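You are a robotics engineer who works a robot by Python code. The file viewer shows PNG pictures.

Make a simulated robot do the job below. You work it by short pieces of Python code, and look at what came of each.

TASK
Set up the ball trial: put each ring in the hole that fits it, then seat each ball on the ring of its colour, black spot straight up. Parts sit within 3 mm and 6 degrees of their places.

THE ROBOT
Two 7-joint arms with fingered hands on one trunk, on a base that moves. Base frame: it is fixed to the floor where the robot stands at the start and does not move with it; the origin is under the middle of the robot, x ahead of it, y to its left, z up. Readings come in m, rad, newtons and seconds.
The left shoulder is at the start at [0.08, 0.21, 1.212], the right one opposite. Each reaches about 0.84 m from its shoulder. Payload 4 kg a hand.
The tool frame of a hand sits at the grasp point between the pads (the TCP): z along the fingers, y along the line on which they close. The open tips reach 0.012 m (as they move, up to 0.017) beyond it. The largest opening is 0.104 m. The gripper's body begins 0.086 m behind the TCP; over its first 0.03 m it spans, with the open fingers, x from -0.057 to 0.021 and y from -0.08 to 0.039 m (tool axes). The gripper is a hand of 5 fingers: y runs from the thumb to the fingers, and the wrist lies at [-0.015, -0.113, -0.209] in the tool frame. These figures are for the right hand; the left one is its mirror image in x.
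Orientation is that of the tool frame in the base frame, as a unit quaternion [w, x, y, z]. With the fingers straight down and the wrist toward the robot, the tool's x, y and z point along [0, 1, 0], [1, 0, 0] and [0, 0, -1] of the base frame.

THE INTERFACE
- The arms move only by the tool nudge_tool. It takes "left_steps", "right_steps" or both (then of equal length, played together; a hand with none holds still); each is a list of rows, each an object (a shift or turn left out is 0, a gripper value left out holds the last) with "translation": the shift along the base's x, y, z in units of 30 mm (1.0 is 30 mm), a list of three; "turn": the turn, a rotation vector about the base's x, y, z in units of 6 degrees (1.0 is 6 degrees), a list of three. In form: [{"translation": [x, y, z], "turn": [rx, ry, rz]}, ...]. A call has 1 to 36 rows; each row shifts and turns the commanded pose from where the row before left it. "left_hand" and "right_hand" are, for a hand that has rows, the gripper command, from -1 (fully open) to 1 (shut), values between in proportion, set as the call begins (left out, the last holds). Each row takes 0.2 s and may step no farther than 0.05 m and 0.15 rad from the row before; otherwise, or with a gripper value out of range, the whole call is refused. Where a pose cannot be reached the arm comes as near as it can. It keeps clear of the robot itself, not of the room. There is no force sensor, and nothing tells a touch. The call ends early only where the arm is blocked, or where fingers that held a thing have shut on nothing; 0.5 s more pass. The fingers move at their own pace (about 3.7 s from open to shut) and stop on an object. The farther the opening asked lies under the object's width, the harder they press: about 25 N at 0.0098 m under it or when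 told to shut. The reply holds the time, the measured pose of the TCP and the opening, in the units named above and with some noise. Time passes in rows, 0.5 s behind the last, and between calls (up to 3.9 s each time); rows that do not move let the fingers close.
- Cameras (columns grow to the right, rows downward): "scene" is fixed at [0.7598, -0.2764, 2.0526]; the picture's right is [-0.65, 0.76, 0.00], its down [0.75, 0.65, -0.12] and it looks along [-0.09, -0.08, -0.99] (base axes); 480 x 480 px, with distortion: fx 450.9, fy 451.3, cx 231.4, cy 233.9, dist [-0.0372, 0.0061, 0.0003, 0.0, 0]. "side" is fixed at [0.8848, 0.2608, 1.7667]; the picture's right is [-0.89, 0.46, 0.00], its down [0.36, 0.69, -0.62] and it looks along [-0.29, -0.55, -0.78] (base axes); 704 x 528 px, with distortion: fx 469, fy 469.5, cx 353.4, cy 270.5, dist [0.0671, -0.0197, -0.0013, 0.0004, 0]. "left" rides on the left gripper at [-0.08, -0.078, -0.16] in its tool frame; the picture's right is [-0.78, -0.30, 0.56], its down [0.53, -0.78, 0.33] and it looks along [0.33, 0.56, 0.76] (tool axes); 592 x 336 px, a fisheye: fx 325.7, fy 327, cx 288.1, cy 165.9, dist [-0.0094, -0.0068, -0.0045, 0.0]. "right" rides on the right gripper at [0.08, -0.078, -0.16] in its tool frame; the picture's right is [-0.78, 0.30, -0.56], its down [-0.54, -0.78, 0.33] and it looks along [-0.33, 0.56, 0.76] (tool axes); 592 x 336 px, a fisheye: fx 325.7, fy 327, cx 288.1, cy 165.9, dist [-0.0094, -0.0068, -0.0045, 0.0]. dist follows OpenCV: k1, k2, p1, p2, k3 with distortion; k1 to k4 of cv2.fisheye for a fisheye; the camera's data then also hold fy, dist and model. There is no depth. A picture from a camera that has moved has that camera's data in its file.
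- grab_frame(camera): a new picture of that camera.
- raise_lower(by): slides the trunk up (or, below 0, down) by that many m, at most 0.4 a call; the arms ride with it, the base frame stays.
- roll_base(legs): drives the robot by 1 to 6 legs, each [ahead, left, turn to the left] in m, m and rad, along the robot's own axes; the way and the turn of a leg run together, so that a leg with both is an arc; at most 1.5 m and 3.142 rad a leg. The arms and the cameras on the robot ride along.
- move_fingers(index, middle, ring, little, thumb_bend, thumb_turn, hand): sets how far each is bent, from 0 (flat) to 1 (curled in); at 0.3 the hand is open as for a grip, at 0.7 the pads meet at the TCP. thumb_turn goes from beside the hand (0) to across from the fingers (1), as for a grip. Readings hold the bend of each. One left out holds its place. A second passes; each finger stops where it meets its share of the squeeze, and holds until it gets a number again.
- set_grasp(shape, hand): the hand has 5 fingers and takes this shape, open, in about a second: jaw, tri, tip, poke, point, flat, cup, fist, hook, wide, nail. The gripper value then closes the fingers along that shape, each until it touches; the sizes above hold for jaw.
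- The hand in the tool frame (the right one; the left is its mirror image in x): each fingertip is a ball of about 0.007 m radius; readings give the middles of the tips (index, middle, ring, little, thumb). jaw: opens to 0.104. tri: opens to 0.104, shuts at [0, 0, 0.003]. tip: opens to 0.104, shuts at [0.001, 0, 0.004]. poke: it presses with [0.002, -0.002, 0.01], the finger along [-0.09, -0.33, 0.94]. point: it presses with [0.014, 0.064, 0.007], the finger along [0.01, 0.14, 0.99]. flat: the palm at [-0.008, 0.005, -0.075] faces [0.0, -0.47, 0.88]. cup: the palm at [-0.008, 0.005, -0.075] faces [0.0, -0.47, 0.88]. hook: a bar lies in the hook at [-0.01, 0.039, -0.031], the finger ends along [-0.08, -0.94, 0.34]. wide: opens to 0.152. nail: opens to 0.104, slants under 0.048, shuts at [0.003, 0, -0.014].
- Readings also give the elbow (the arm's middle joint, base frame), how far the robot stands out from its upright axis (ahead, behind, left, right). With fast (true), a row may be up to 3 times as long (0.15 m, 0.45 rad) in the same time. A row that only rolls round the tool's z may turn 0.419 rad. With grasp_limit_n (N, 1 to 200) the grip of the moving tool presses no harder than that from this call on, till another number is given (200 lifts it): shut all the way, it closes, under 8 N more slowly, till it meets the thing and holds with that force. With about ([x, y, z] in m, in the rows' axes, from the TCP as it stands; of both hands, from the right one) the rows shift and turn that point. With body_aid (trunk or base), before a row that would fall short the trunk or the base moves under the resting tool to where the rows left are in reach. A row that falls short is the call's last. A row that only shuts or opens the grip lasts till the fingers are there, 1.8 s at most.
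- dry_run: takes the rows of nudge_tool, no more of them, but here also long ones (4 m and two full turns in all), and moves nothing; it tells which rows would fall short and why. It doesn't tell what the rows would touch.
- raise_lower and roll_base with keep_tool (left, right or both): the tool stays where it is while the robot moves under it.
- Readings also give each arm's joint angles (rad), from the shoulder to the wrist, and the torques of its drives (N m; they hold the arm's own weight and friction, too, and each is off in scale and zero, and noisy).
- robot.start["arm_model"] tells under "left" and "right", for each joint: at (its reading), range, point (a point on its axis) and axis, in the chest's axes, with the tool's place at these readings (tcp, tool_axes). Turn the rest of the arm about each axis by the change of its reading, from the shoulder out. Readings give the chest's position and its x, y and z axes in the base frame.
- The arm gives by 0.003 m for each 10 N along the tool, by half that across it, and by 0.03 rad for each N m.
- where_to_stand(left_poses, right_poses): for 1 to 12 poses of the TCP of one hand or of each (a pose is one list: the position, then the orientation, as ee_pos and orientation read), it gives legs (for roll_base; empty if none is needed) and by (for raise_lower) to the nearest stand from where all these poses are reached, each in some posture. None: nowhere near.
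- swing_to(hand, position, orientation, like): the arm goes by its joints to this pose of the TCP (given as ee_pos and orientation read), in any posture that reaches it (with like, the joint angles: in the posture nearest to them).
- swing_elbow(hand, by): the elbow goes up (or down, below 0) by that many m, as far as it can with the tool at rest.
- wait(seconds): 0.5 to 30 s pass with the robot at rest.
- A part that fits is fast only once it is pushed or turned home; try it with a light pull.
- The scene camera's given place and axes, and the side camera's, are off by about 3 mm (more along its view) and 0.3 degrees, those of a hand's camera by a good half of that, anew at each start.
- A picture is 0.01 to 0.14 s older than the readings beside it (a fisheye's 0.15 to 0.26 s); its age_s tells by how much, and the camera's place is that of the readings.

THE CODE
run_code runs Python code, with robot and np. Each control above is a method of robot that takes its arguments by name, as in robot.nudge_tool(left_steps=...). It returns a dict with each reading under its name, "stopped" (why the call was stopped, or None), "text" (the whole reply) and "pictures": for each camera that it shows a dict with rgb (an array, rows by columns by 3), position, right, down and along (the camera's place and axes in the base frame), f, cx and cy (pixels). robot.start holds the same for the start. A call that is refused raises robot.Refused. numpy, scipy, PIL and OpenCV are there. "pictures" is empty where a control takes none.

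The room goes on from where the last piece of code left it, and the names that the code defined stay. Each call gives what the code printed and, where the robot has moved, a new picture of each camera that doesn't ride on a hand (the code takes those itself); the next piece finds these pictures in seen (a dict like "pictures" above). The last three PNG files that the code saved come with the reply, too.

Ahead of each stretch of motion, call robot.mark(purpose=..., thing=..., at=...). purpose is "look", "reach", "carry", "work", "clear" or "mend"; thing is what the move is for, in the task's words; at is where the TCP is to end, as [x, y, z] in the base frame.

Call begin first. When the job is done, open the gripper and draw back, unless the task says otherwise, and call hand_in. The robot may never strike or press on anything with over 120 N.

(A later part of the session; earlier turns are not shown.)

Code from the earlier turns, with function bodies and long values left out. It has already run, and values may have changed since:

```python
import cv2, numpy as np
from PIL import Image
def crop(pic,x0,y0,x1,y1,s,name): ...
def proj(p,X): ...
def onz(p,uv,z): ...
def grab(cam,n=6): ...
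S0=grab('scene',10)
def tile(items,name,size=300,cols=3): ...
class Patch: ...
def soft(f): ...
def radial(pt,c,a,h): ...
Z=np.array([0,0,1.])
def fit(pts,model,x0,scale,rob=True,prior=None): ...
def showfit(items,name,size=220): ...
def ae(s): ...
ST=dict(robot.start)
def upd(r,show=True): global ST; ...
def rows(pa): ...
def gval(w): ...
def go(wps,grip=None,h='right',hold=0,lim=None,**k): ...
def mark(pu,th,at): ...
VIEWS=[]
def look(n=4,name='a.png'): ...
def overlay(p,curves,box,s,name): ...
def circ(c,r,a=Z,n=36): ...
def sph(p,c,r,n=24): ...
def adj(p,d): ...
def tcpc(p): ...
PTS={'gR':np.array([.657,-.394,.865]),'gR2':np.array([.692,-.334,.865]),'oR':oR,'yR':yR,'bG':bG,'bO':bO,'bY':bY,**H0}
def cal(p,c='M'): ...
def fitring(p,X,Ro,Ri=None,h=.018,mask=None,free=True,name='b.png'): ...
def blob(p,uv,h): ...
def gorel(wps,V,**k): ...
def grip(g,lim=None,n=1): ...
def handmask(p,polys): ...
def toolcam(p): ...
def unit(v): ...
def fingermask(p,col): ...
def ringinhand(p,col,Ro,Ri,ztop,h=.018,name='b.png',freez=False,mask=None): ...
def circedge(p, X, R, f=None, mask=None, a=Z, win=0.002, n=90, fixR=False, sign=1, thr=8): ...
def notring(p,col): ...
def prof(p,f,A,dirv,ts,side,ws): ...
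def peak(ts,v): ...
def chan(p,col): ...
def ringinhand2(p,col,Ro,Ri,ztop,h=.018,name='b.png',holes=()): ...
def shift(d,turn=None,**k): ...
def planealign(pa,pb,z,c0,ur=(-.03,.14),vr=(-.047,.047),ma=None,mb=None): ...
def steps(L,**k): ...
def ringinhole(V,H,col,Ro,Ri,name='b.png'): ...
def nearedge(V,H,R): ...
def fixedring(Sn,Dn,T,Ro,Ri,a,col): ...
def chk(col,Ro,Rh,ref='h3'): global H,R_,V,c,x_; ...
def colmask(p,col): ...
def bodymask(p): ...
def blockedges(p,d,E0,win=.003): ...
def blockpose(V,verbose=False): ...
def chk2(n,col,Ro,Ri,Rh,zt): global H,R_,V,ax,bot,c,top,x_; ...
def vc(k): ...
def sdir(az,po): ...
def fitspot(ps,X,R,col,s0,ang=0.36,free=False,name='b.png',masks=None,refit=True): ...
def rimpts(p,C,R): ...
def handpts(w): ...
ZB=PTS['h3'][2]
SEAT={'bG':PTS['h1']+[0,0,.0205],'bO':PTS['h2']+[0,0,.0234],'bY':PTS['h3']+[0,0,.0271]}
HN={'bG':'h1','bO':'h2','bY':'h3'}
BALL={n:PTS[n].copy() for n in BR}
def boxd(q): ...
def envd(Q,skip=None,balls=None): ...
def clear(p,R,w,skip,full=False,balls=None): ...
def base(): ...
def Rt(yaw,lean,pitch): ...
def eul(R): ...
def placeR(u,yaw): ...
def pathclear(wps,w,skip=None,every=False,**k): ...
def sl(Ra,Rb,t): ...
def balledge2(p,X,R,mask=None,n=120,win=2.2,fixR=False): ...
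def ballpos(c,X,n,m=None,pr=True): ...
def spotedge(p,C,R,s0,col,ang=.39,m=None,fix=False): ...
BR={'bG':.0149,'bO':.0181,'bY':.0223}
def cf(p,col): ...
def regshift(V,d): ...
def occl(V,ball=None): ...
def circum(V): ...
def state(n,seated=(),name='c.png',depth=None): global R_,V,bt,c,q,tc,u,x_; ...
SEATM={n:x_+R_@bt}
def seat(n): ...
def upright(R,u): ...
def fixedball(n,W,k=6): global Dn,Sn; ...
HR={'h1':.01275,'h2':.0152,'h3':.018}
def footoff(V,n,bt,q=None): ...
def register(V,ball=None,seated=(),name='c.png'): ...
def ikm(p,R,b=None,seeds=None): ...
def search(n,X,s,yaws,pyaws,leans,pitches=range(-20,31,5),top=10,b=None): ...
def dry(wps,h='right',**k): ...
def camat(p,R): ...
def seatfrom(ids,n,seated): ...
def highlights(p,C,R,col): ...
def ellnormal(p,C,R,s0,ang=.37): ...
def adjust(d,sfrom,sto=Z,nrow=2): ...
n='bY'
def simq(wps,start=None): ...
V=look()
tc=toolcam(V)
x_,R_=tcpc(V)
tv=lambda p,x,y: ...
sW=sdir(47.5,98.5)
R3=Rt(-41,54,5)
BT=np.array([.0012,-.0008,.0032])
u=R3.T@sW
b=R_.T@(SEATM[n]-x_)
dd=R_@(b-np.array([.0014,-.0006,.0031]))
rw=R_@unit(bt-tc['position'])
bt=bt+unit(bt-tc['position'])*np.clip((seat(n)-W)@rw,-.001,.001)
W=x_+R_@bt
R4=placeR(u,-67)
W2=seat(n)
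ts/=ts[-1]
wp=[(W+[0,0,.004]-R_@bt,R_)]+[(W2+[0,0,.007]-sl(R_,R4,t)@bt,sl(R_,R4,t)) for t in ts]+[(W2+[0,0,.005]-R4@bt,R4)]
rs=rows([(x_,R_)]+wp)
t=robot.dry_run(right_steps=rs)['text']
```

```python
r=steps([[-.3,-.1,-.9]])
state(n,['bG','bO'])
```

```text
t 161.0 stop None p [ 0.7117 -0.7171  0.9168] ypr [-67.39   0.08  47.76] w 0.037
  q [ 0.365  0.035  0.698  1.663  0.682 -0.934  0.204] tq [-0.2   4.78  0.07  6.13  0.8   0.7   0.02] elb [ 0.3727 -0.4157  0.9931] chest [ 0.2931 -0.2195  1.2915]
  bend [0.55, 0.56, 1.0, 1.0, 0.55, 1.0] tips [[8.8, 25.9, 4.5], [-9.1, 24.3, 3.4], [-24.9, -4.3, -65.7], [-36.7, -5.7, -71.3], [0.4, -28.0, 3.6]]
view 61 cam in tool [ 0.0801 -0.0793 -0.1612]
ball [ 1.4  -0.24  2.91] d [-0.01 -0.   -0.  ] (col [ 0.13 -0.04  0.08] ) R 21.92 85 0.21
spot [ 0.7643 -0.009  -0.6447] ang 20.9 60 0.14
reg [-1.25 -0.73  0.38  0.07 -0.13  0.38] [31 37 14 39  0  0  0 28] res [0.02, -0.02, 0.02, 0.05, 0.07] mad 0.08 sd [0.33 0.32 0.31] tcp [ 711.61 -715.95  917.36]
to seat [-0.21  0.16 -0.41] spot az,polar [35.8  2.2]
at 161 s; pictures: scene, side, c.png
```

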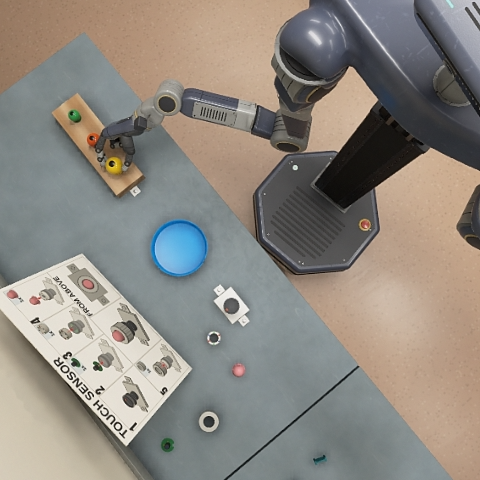

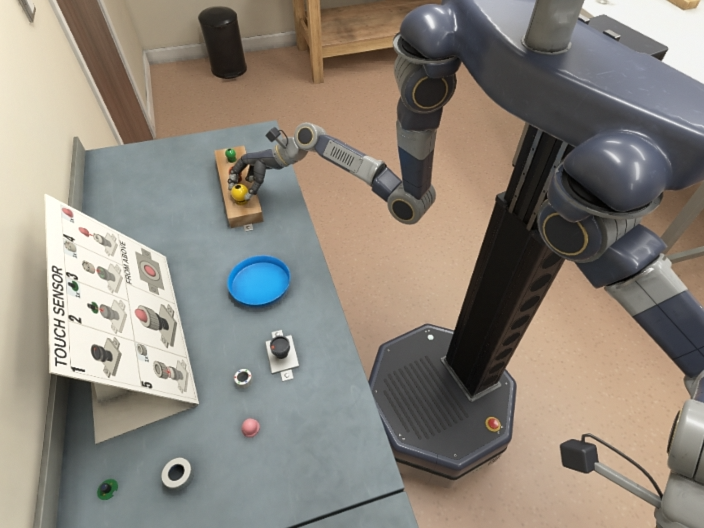

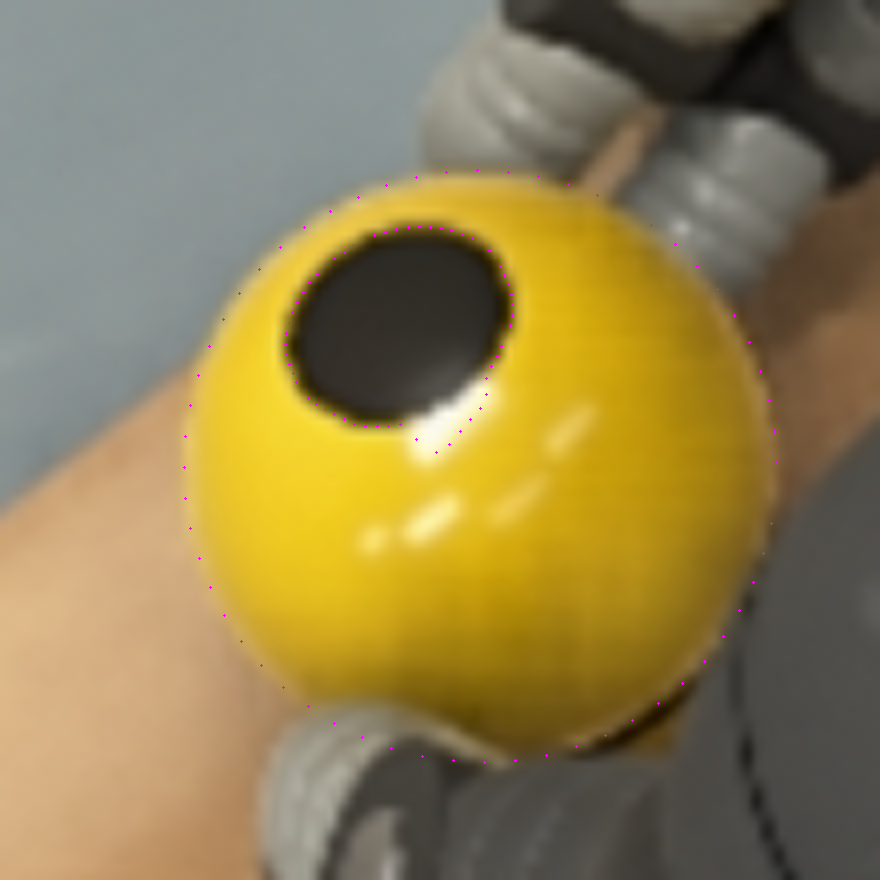

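```python
r=adjust([-.1,.1,-.1],sdir(33,2.1),nrow=1)
state(n,['bG','bO'],name=None)
dd=seat(n)-(x_+R_@bt);assert np.linalg.norm(dd[:2])<.0008 and abs(dd[2])<.001 and ae(R_@u)[1]<2
mark('clear','yellow ball',seat(n)+[-.1,.05,.15])
r=grip(gval(.058))
state(n,['bG','bO'])
```

```text
t 161.4 stop None p [ 0.7118 -0.7175  0.9163] ypr [-67.56   0.16  49.71] w 0.037
  q [ 0.374  0.031  0.705  1.646  0.738 -0.925  0.175] tq [ 0.39  4.71  0.48  5.92  0.69  0.56 -0.08] elb [ 0.3684 -0.4167  0.9908] chest [ 0.2931 -0.2194  1.2915]
  bend [0.55, 0.56, 1.0, 1.0, 0.55, 1.0] tips [[8.8, 25.9, 4.5], [-9.1, 24.3, 3.4], [-24.9, -4.3, -65.7], [-36.7, -5.7, -71.3], [0.4, -28.0, 3.6]]
view 62 cam in tool [ 0.0799 -0.078  -0.1606]
ball [ 1.52 -0.11  2.91] d [ 0.11  0.12 -0.  ] (col [0.32 0.15 0.09] ) R 21.92 85 0.22
spot [ 0.775  -0.003  -0.6319] ang 20.8 60 0.12
reg [-2.3  -3.52 -1.25 -6.89 11.54  0.22] [32 37 14 37  0  0  0 28] res [-0.21, -0.13, 0.18, 0.19, 0.09] mad 0.19 sd [0.67 0.54 0.63] tcp [ 710.82 -715.75  916.63]
to seat [0.46 0.04 0.18] spot az,polar [27.2  2.3]
Traceback (most recent call last):
  File "code97", line 4, in <module>
    dd=seat(n)-(x_+R_@bt);assert np.linalg.norm(dd[:2])<.0008 and abs(dd[2])<.001 and ae(R_@u)[1]<2
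                                 ^^^^^^^^^^^^^^^^^^^^^^^^^^^^^^^^^^^^^^^^^^^^^^^^^^^^^^^^^^^^^^^^^^
AssertionError
at 161 s; pictures: scene, side
```

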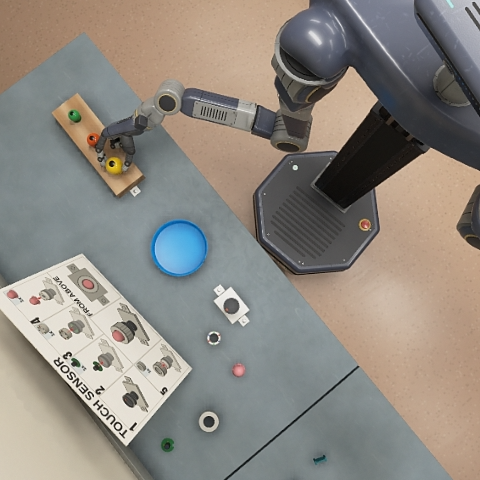

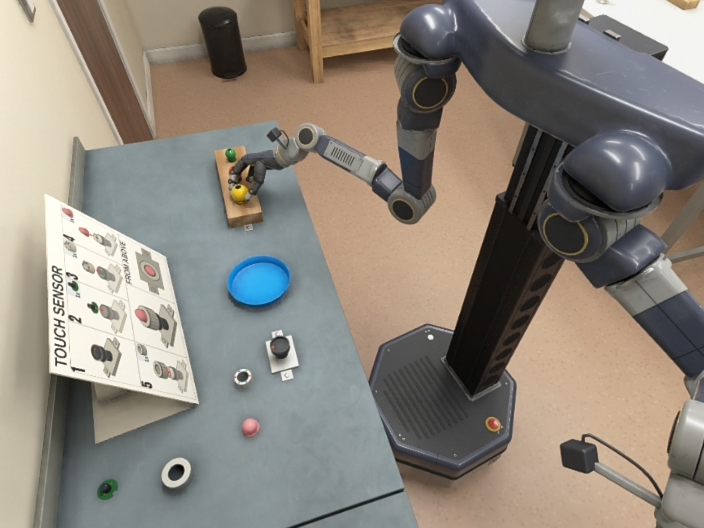

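```python
mark('clear','yellow ball',seat(n)+[-.1,.05,.15])
r=grip(gval(.058))
state(n,['bG','bO']);crop(V,0,0,592,336,2,'a.png')
BALL['bY']=x_+R_@bt
```

```text
t 162.9 stop None p [ 0.7113 -0.7155  0.9172] ypr [-67.45   0.28  50.15] w 0.0584
  q [ 0.374  0.033  0.707  1.641  0.745 -0.925  0.173] tq [0.2  5.23 0.14 6.06 0.69 0.61 0.07] elb [ 0.3684 -0.4167  0.9908] chest [ 0.2932 -0.219   1.2915]
  bend [0.47, 0.48, 0.96, 0.97, 0.47, 1.0] tips [[9.0, 37.0, 4.9], [-9.3, 36.3, 3.2], [-25.7, -7.0, -57.0], [-37.6, -7.1, -64.9], [0.4, -37.0, 2.8]]
view 63 cam in tool [ 0.0791 -0.0769 -0.1606]
ball [ 1.53 -0.15  2.93] d [ 0.01 -0.04  0.02] (col [0.33 0.15 0.09] ) R 22.08 97 0.19
spot [ 0.7737  0.0044 -0.6335] ang 20.9 60 0.17
reg [-1.08 -1.    1.09  0.27  0.03  0.27] [32 38 14 38  0  0  0 28  0  5] res [-0.02, -0.03, 0.09, 0.06, 0.14, -0.31] mad 0.07 sd [0.32 0.32 0.32] tcp [ 711.63 -716.12  915.67]
to seat [-0.39  0.36  1.06] spot az,polar [-21.8   0.8]
at 163 s; pictures: scene, side, c.png, a.png
```

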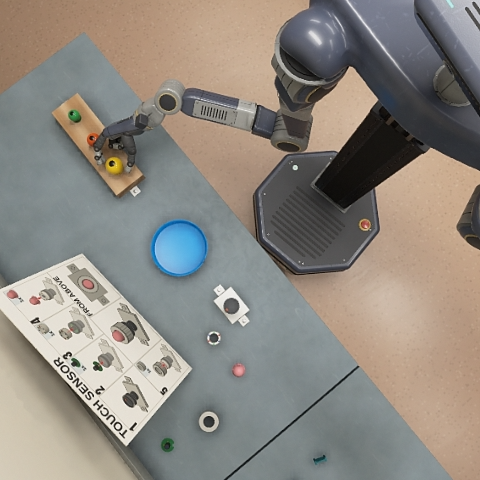

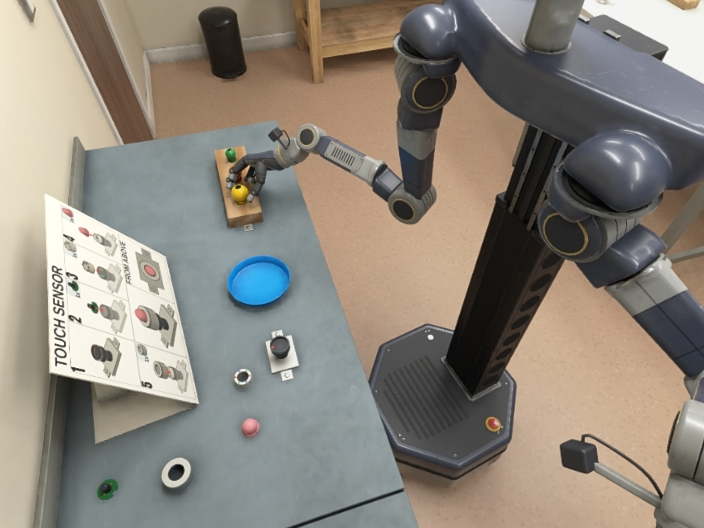

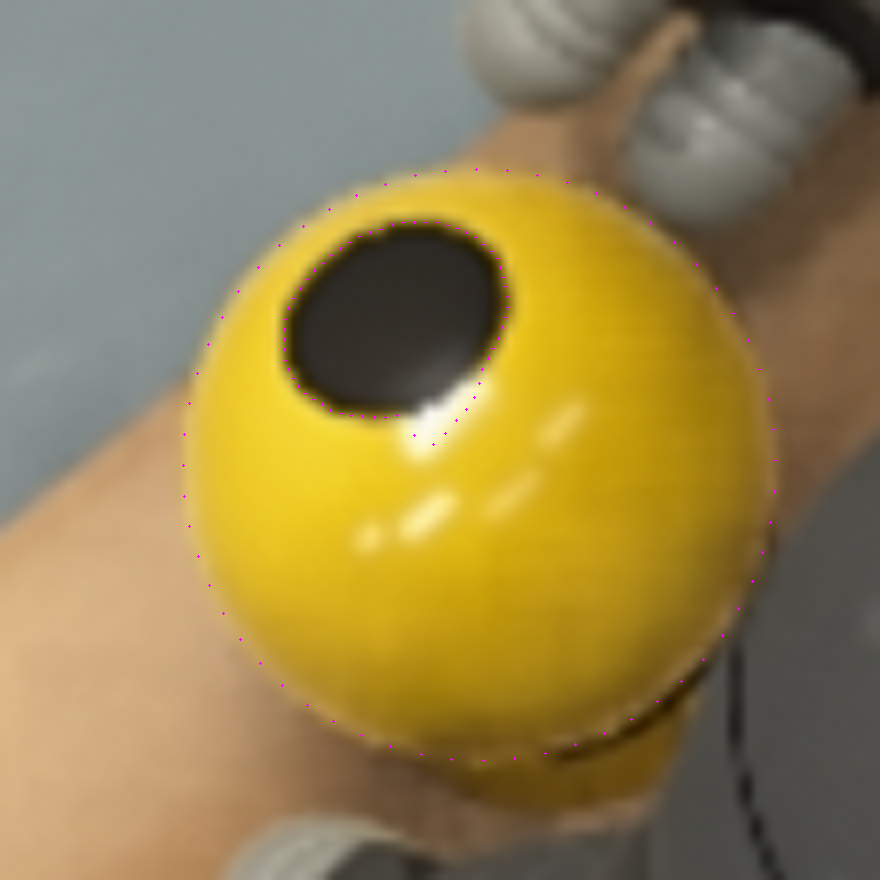

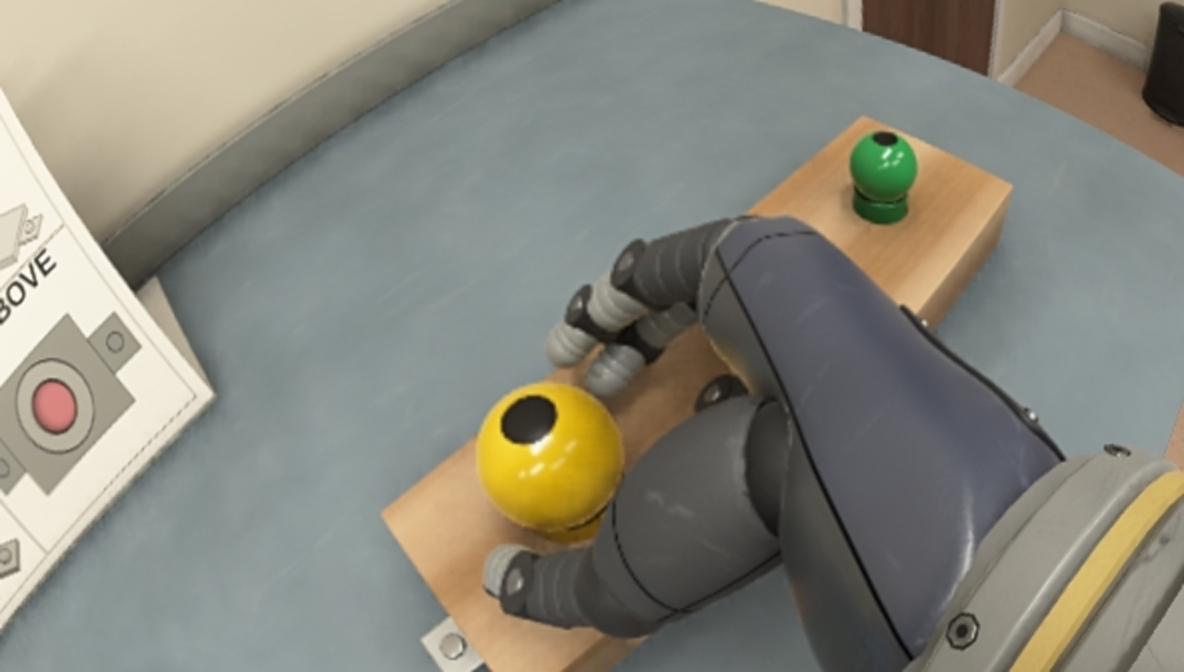

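```python
p0=x_;best=[]
om=cv2.erode(occl(VIEWS[0]),np.ones((45,45),np.uint8))
for P_ in [(.66,-.64,1.03),(.64,-.66,1.04),(.66,-.60,1.03),(.62,-.66,1.03)]:
    for e in [(y,l,0) for y in [-75,-60,-45] for l in [-25,-10,0]]:
        uv=proj(camat(np.array(P_),Rt(*e)),[BALL[b] for b in BR]);ok=all(20<a<572 and 20<b<316 and om[int(b),int(a)] for a,b in uv)
        if ok: best.append((P_,e))
print(best)
P_,e=best[0] if best else ((.64,-.62,1.04),(-60,-10,0))
b0=unit(Z*3-R_[:,2]);wp=[(p0+b0*.065,R_)];wp2=[(np.array(P_),Rt(*e))]
pathclear(wp+wp2,.058,None,1,start=(p0,R_));dry(wp+wp2,start=(p0,R_))
mark('clear','yellow ball',P_)
r=go(wp,start=(p0,R_),v=.022,ramp=2)
r=go(wp2,grip=-1,v=.025)
V=look();Sn=cal(grab('scene',8),'S');Dn=cal(grab('side',8),'D');c=cal(V)
tile([(p,proj(p,BALL[b]),h) for b in BR for p,h in [(Sn,14),(Dn,14),(c,36)]],'b.png',330,3)
```

```text
[((0.62, -0.66, 1.03), (-75, 0, 0))]
min at 0 of 34 bY/th:6.1 bO/mid3:10.7 block/lit:11.7 h3/mid:13.3
[ 3.5  3.5  3.9  4.6  5.9  7.8 10.2 12.7 15.2 17.5 19.5 21.3 22.8 24.3 25.8 27.3 28.9 30.6 32.5 34.5 36.6 38.3 40.  41.8 43.7 45.7 47.7 49.8 51.5 51.9 52.4
 52.8 53.1 53.2]
every row is in reach
5 rows
t 164.4 stop None p [ 0.6997 -0.721   0.9794] ypr [-67.46   0.31  50.  ] w 0.0584
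  q [ 0.421  0.103  0.735  1.808  0.663 -1.145  0.269] tq [-0.05  6.02 -0.24  5.48  0.69  0.62  0.11] elb [ 0.393  -0.4235  0.9963] chest [ 0.2932 -0.219   1.2915]
  bend [0.47, 0.48, 0.95, 0.96, 0.47, 1.0] tips [[9.0, 37.0, 4.9], [-9.3, 36.3, 3.2], [-25.1, -6.9, -55.0], [-37.0, -7.5, -61.5], [0.4, -37.0, 2.8]]
11 rows
t 167.0 stop None p [ 0.618  -0.6615  1.0318] ypr [-74.83   0.23   0.03] w 0.0966
  q [ 0.204  0.288  0.394  2.176 -0.525 -1.862  0.387] tq [ 0.27  5.76 -0.09  3.07 -0.2   0.75  0.16] elb [ 0.4384 -0.4371  1.0002] chest [ 0.2933 -0.2188  1.2915]
  bend [0.31, 0.3, 0.95, 0.96, 0.34, 0.97] tips [[9.1, 56.5, 3.5], [-8.6, 59.7, 3.9], [-25.1, -6.9, -55.0], [-37.0, -7.5, -61.5], [0.2, -58.6, 1.9]]
view 64 cam in tool [ 0.08   -0.0787 -0.1583]
at 178 s; pictures: scene, side, a.png, b.png
```

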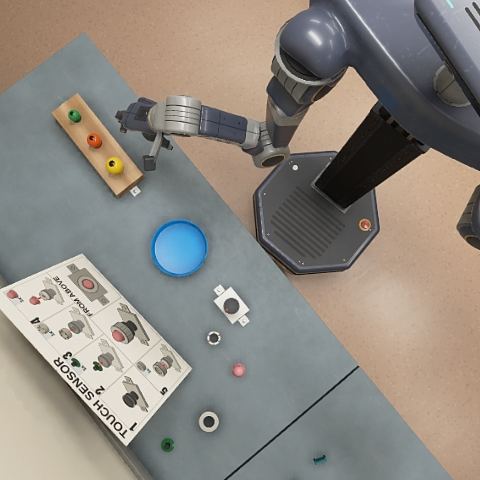

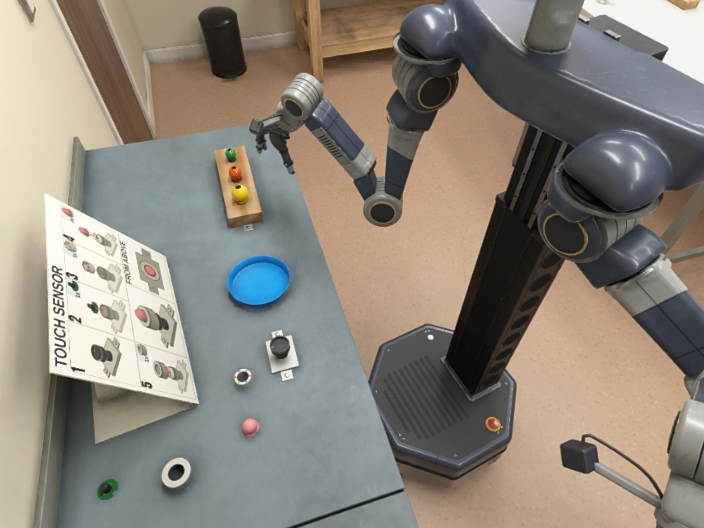

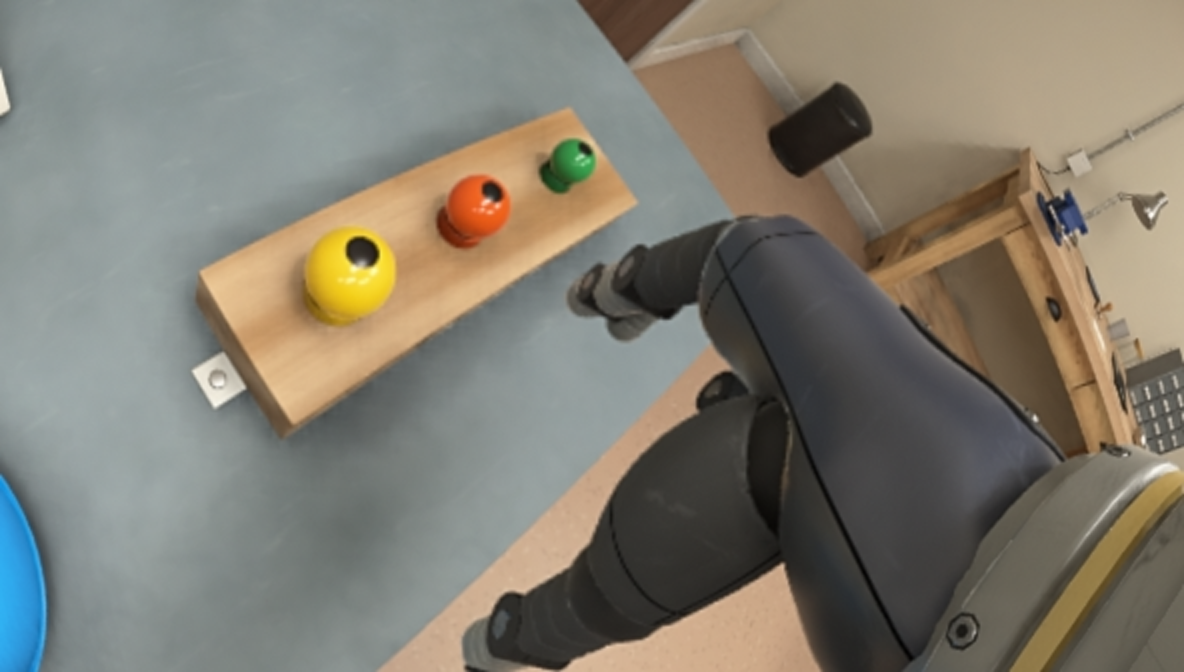

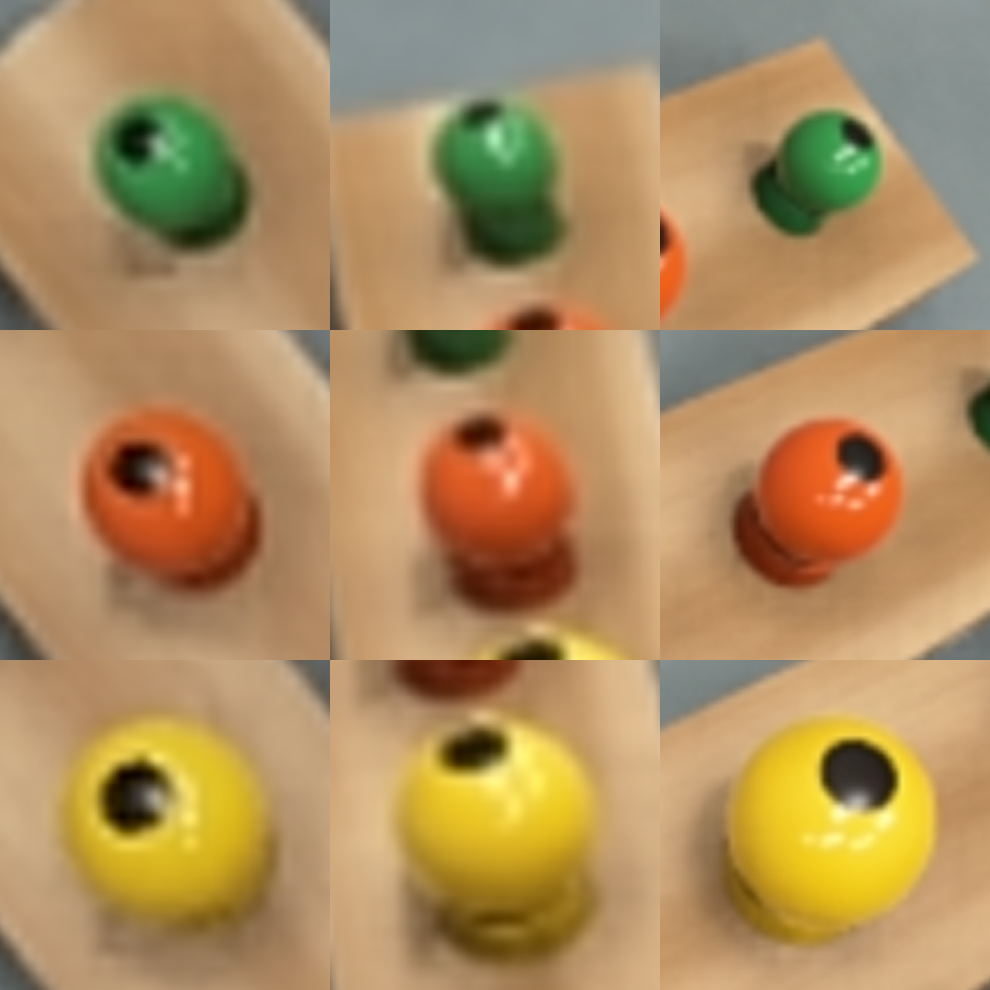

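```python
V=look(6,name=None);q=register(V,None,list(BR),name=None);c=cal(q);cv=[]
for b in BR:
    Y,Rr,Y0=ballpos(c,SEAT[b],b);Ym=(Y+Y0)/2
    s,a,E=spotedge(c,Ym,BR[b]+.0002,Z,b[1]);print('==',b,'spot',ae(s),'centre over hole',np.round((Y-PTS[HN[b]])*1000,1))
    cv+=[circ(Ym+Z*BR[b]*np.cos(.37),BR[b]*np.sin(.37),n=20),circ(PTS[HN[b]],HR[HN[b]],n=30)]
overlay(c,cv,(140,55,310,175),7,'a.png')
Image.fromarray(np.hstack([S0['rgb'],Sn['rgb']])).save('b.png')
```

```text
view 65 cam in tool [ 0.08   -0.0788 -0.1583]
reg [ 0.35 -0.69  0.04  1.24 -0.34  0.65] [71 87 18 41  0  0  0 28 27 19] res [0.08, 0.03, 0.08, 0.01, 0.19, 0.11, -0.39] mad 0.11 sd [0.48 0.39 0.62] tcp [ 617.46 -660.18 1030.12]
ball [ 682.01 -891.44  909.65] d [ 0.21  0.01 -0.01] (col [-0.09 -0.66  0.77] ) R 14.58 103 0.15
spot [0.0363 0.0347 0.9987] ang 17.9 60 0.08
== bG spot [43.7  2.9] centre over hole [ 0.2  0.  21.4]
ball [ 697.94 -803.54  912.29] d [-0.13 -0.22  0.18] (col [-0.47 -0.88  0.72] ) R 17.48 115 0.15
spot [-0.0109  0.0824  0.9965] ang 18.9 60 0.14
== bO spot [97.5  4.8] centre over hole [-0.1 -0.2 24. ]
ball [ 713.86 -714.81  915.58] d [-0.6   0.01 -0.09] (col [-0.56 -0.37  0.12] ) R 21.52 119 0.2
spot [0.0278 0.022  0.9994] ang 20.2 60 0.13
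== bY spot [38.4  2. ] centre over hole [-0.6  0.  27.3]
at 183 s; pictures: a.png, b.png
```

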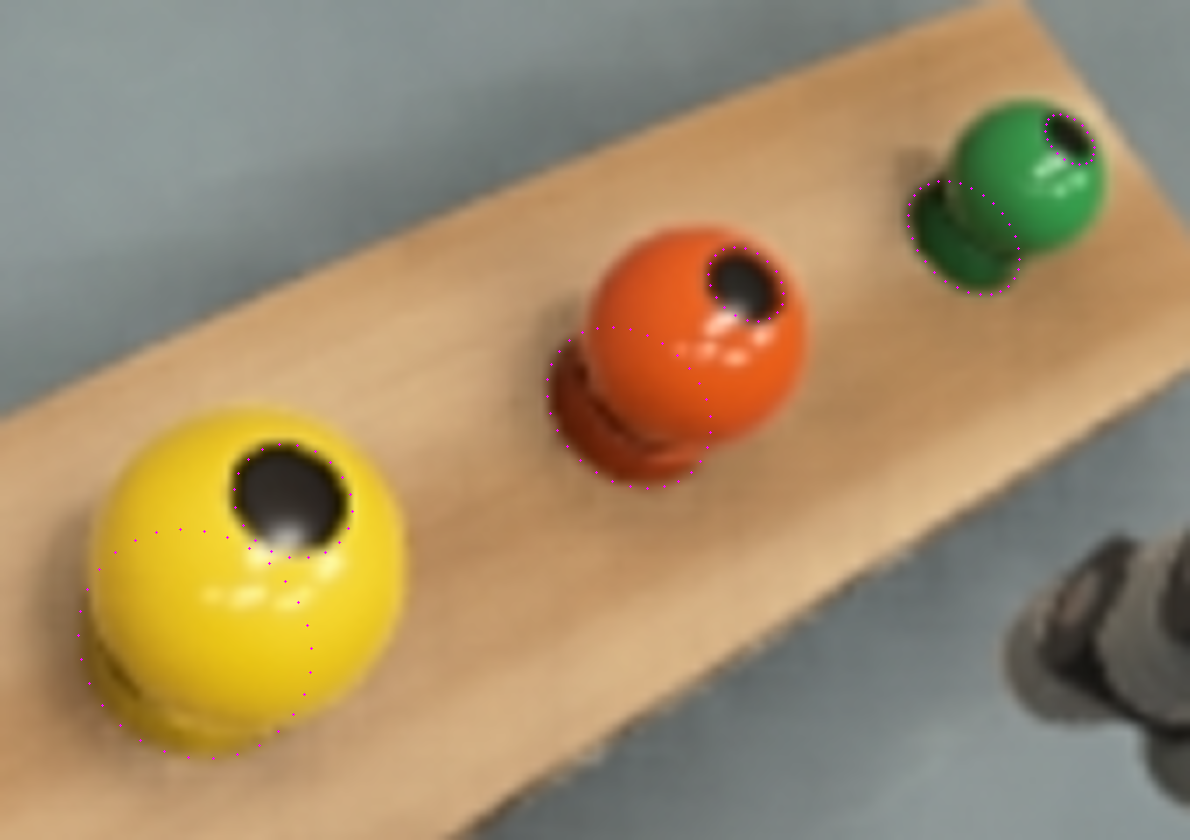

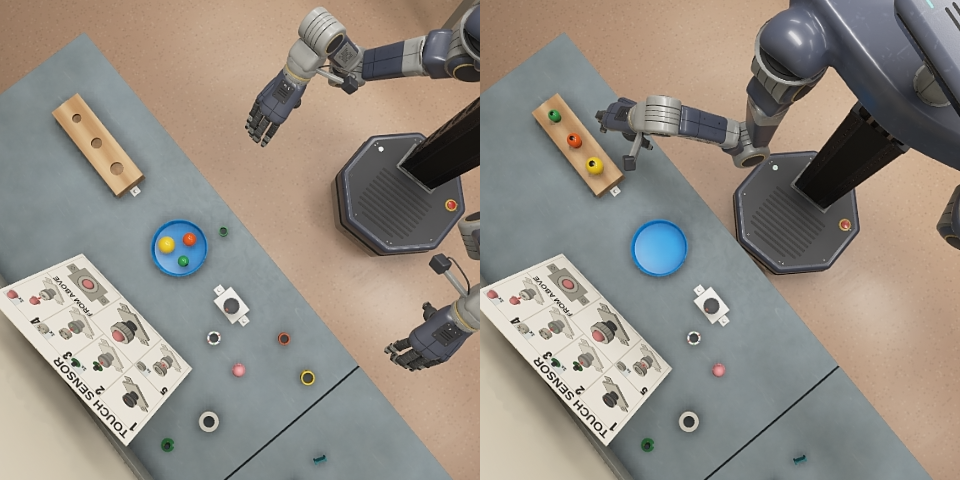

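```python
Sn=cal(grab('scene',14),'S');Dn=cal(grab('side',14),'D')
ZC_={'bG':.0215,'bO':.0240,'bY':.0276}
def spotcentre(p,b,items):
    C=PTS[HN[b]]+[0,0,ZC_[b]+BR[b]*np.cos(.37)];r=BR[b]*np.sin(.37)
    pt=Patch(p,C,r+.001);m=np.zeros(p['rgb'].shape[:2],np.uint8);Cb=PTS[HN[b]]+[0,0,ZC_[b]]
    cv2.fillPoly(m,[(proj(p,sph(p,Cb,BR[b]*.95,40))*16).round().astype(np.int32)],1,shift=4);pt.wt*=m[pt.y0:pt.y1,pt.x0:pt.x1]
    hl=pt.im[...,2 if b!='bG' else 0];pt.wt*=hl<(95 if b!='bY' else 110)
    def mod(pt,x):
        s=soft(radial(pt,C+[x[0],x[1],0],Z,.001)[0]-x[2]);return [(1-s,1),(s,0)]
    x,e=fit([pt],mod,[0,0,r],.001);items.append((pt,mod(pt,x)));return x
items=[]
for b,ids in [('bG',[38,59,63,65]),('bO',[49,50,64,65]),('bY',[63,65])]:
    for i in ids+['S','D']:
        if i in('S','D'): p=Sn if i=='S' else Dn
        else:
            import io,contextlib
            with contextlib.redirect_stdout(io.StringIO()): p=cal(register(VIEWS[i],None,['bG'] if i==38 else (['bG','bO'] if i<55 else list(BR)),name=None))
        x=spotcentre(p,b,items if b=='bO' else []);Y=ballpos(p,PTS[HN[b]]+[0,0,ZC_[b]],b,None if i in('S','D') else fingermask(VIEWS[i],b[1]),pr=False)[0];Y=onz(p,proj(p,Y),ZB+ZC_[b])-PTS[HN[b]]
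        print(b,i,'view',ae(p['position']-SEAT[b]),'spot xy,r',np.round(x*1000,2),'ball xy',np.round(Y[:2]*1000,2),'tilt',np.round(np.degrees((x[:2]-Y[:2])/(BR[b]*.93)),1))
showfit(items,'a.png',200)
b='bO';Cb=PTS['h2']+[-.0001,-.0002,.024];u0=proj(c,Cb).astype(int)
overlay(c,[sph(c,Cb,BR[b],48),circ(Cb+Z*BR[b]*np.cos(.37),BR[b]*np.sin(.37),n=30)],(u0[0]-26,u0[1]-24,u0[0]+24,u0[1]+26),16,'b.png')
```

```text
bG 38 view [140.3  35. ] spot xy,r [ 0.74 -0.42  5.47] ball xy [0.17 0.05] tilt [ 2.4 -2. ]
bG 59 view [104.6  52.3] spot xy,r [ 0.69 -0.64  5.41] ball xy [0.17 0.01] tilt [ 2.2 -2.7]
bG 63 view [106.7  53.1] spot xy,r [ 0.72 -0.8   5.42] ball xy [0.14 0.18] tilt [ 2.4 -4.1]
bG 65 view [91.3 49.2] spot xy,r [ 0.71 -1.21  5.11] ball xy [0.21 0.18] tilt [ 2.1 -5.7]
bG S view [82.8 28.6] spot xy,r [ 0.81 -1.48  5.03] ball xy [0.86 3.7 ] tilt [ -0.2 -21.4]
bG D view [80.1 53.8] spot xy,r [ 0.04 -2.21  5.36] ball xy [0.13 0.23] tilt [ -0.4 -10.1]
bO 49 view [81.6 39.1] spot xy,r [-0.53 -1.16  6.6 ] ball xy [-0.34 -0.78] tilt [-0.6 -1.3]
bO 50 view [81.7 39.3] spot xy,r [-0.4  -0.5   6.52] ball xy [-0.13 -0.08] tilt [-0.9 -1.5]
bO 64 view [95.7 40.6] spot xy,r [-0.39 -0.12  6.36] ball xy [-0.13 -0.23] tilt [-0.9  0.4]
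bO 65 view [95.6 40.6] spot xy,r [-0.38 -0.12  6.39] ball xy [-0.13 -0.21] tilt [-0.8  0.3]
bO S view [83.3 25. ] spot xy,r [ 0.04 -0.93  5.81] ball xy [0.53 4.53] tilt [ -1.7 -18.6]
bO D view [80.1 51.7] spot xy,r [-0.62 -1.33  5.62] ball xy [-0.4  -0.46] tilt [-0.7 -3. ]
bY 63 view [157.2  32.9] spot xy,r [-0.15  0.19  7.93] ball xy [-0.5   0.34] tilt [ 1.  -0.4]
bY 65 view [105.   29.2] spot xy,r [0.04 0.14 7.86] ball xy [-0.65  0.18] tilt [ 1.9 -0.1]
bY S view [84.1 21.3] spot xy,r [ 0.46 -0.51  7.35] ball xy [-1.32 -0.65] tilt [4.9 0.4]
bY D view [80.1 49.3] spot xy,r [ 0.27 -0.87  7.25] ball xy [-1.59 -3.01] tilt [5.1 5.9]
at 199 s; pictures: a.png, b.png
```

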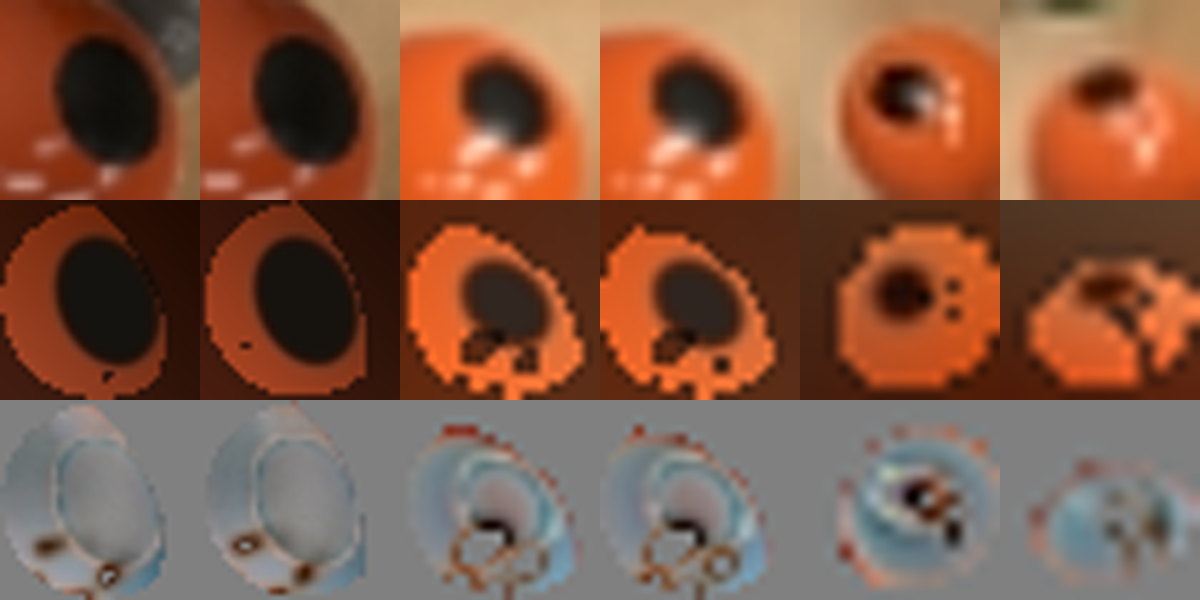

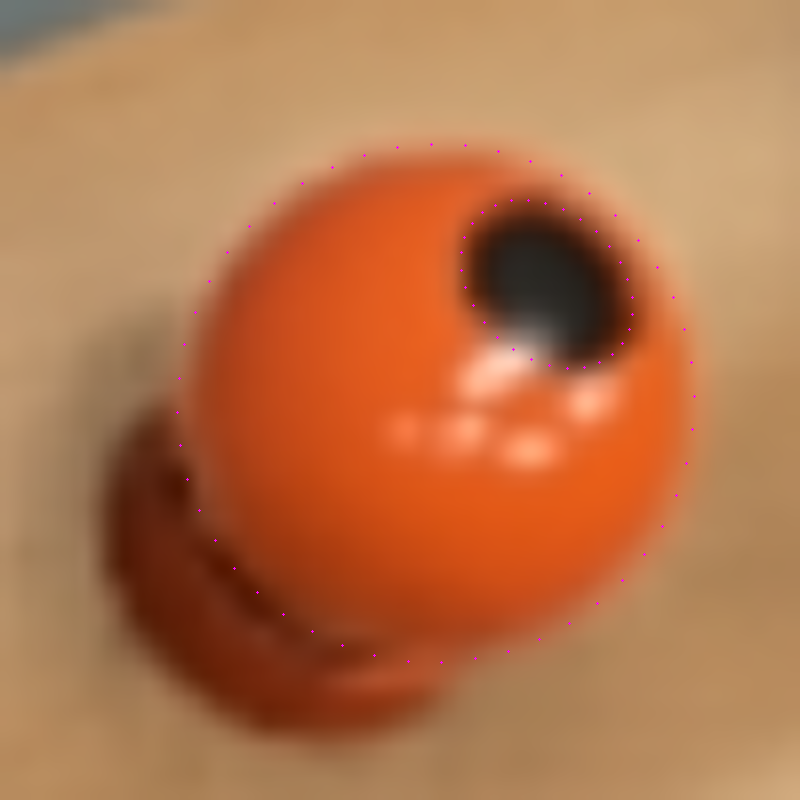

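```python
from PIL import Image
for c in ["scene","side"]:
    r = robot.grab_frame(camera=c)
    p = r["pictures"][c]
    im = Image.fromarray(np.asarray(p["rgb"]).astype(np.uint8))
    im = im.resize((im.width*2, im.height*2), Image.LANCZOS)
    im.save(f"final_{c}.png")
print(r["text"][:1500])
```

```text
taken
at 202 s; pictures: final_scene.png, final_side.png
```

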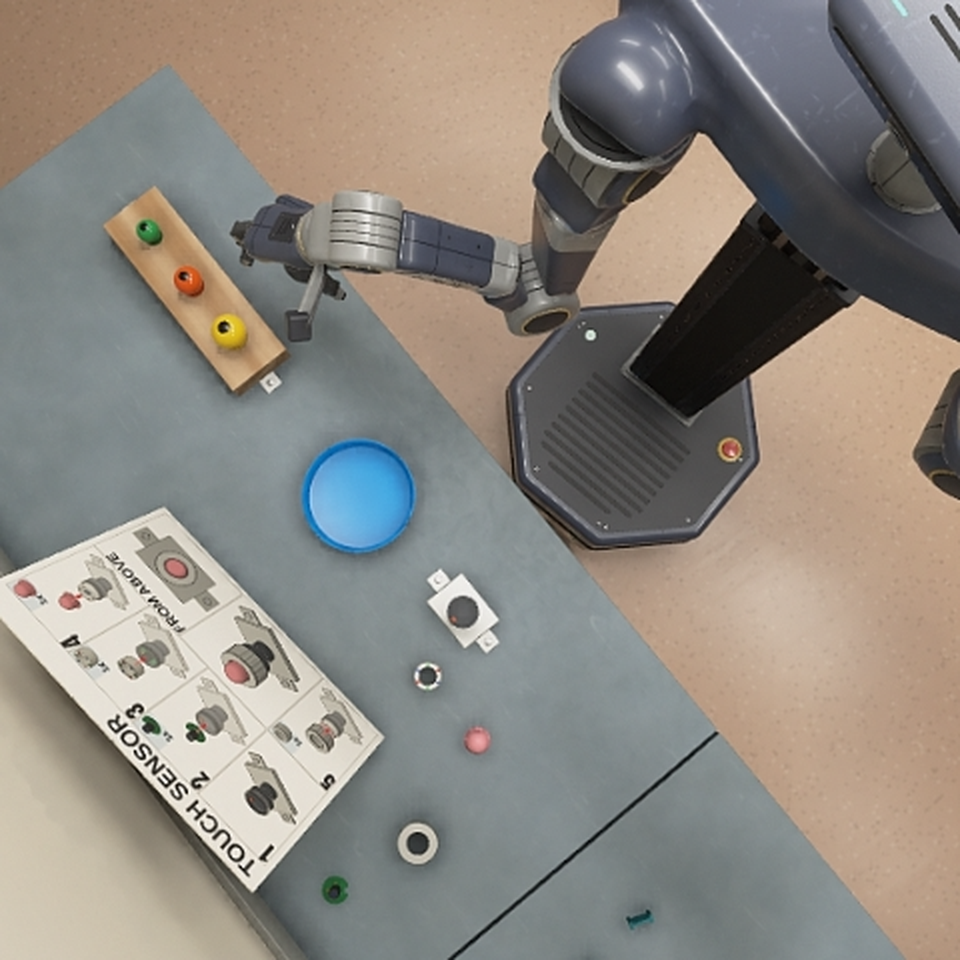

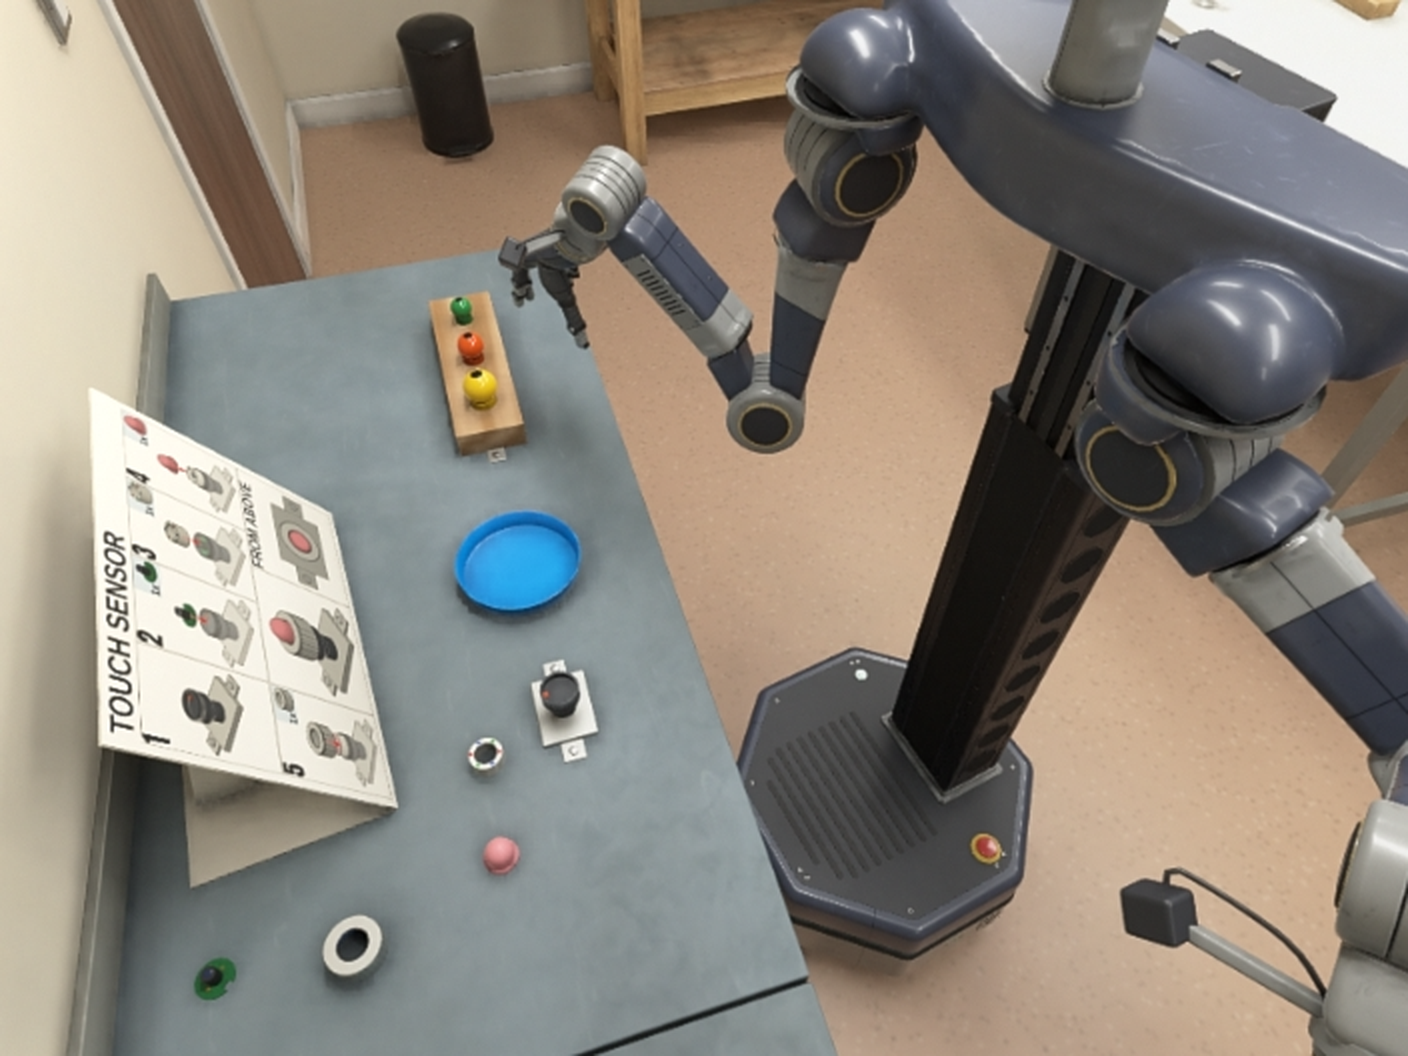

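Request:
hand_in()

```text
Handed in.
```

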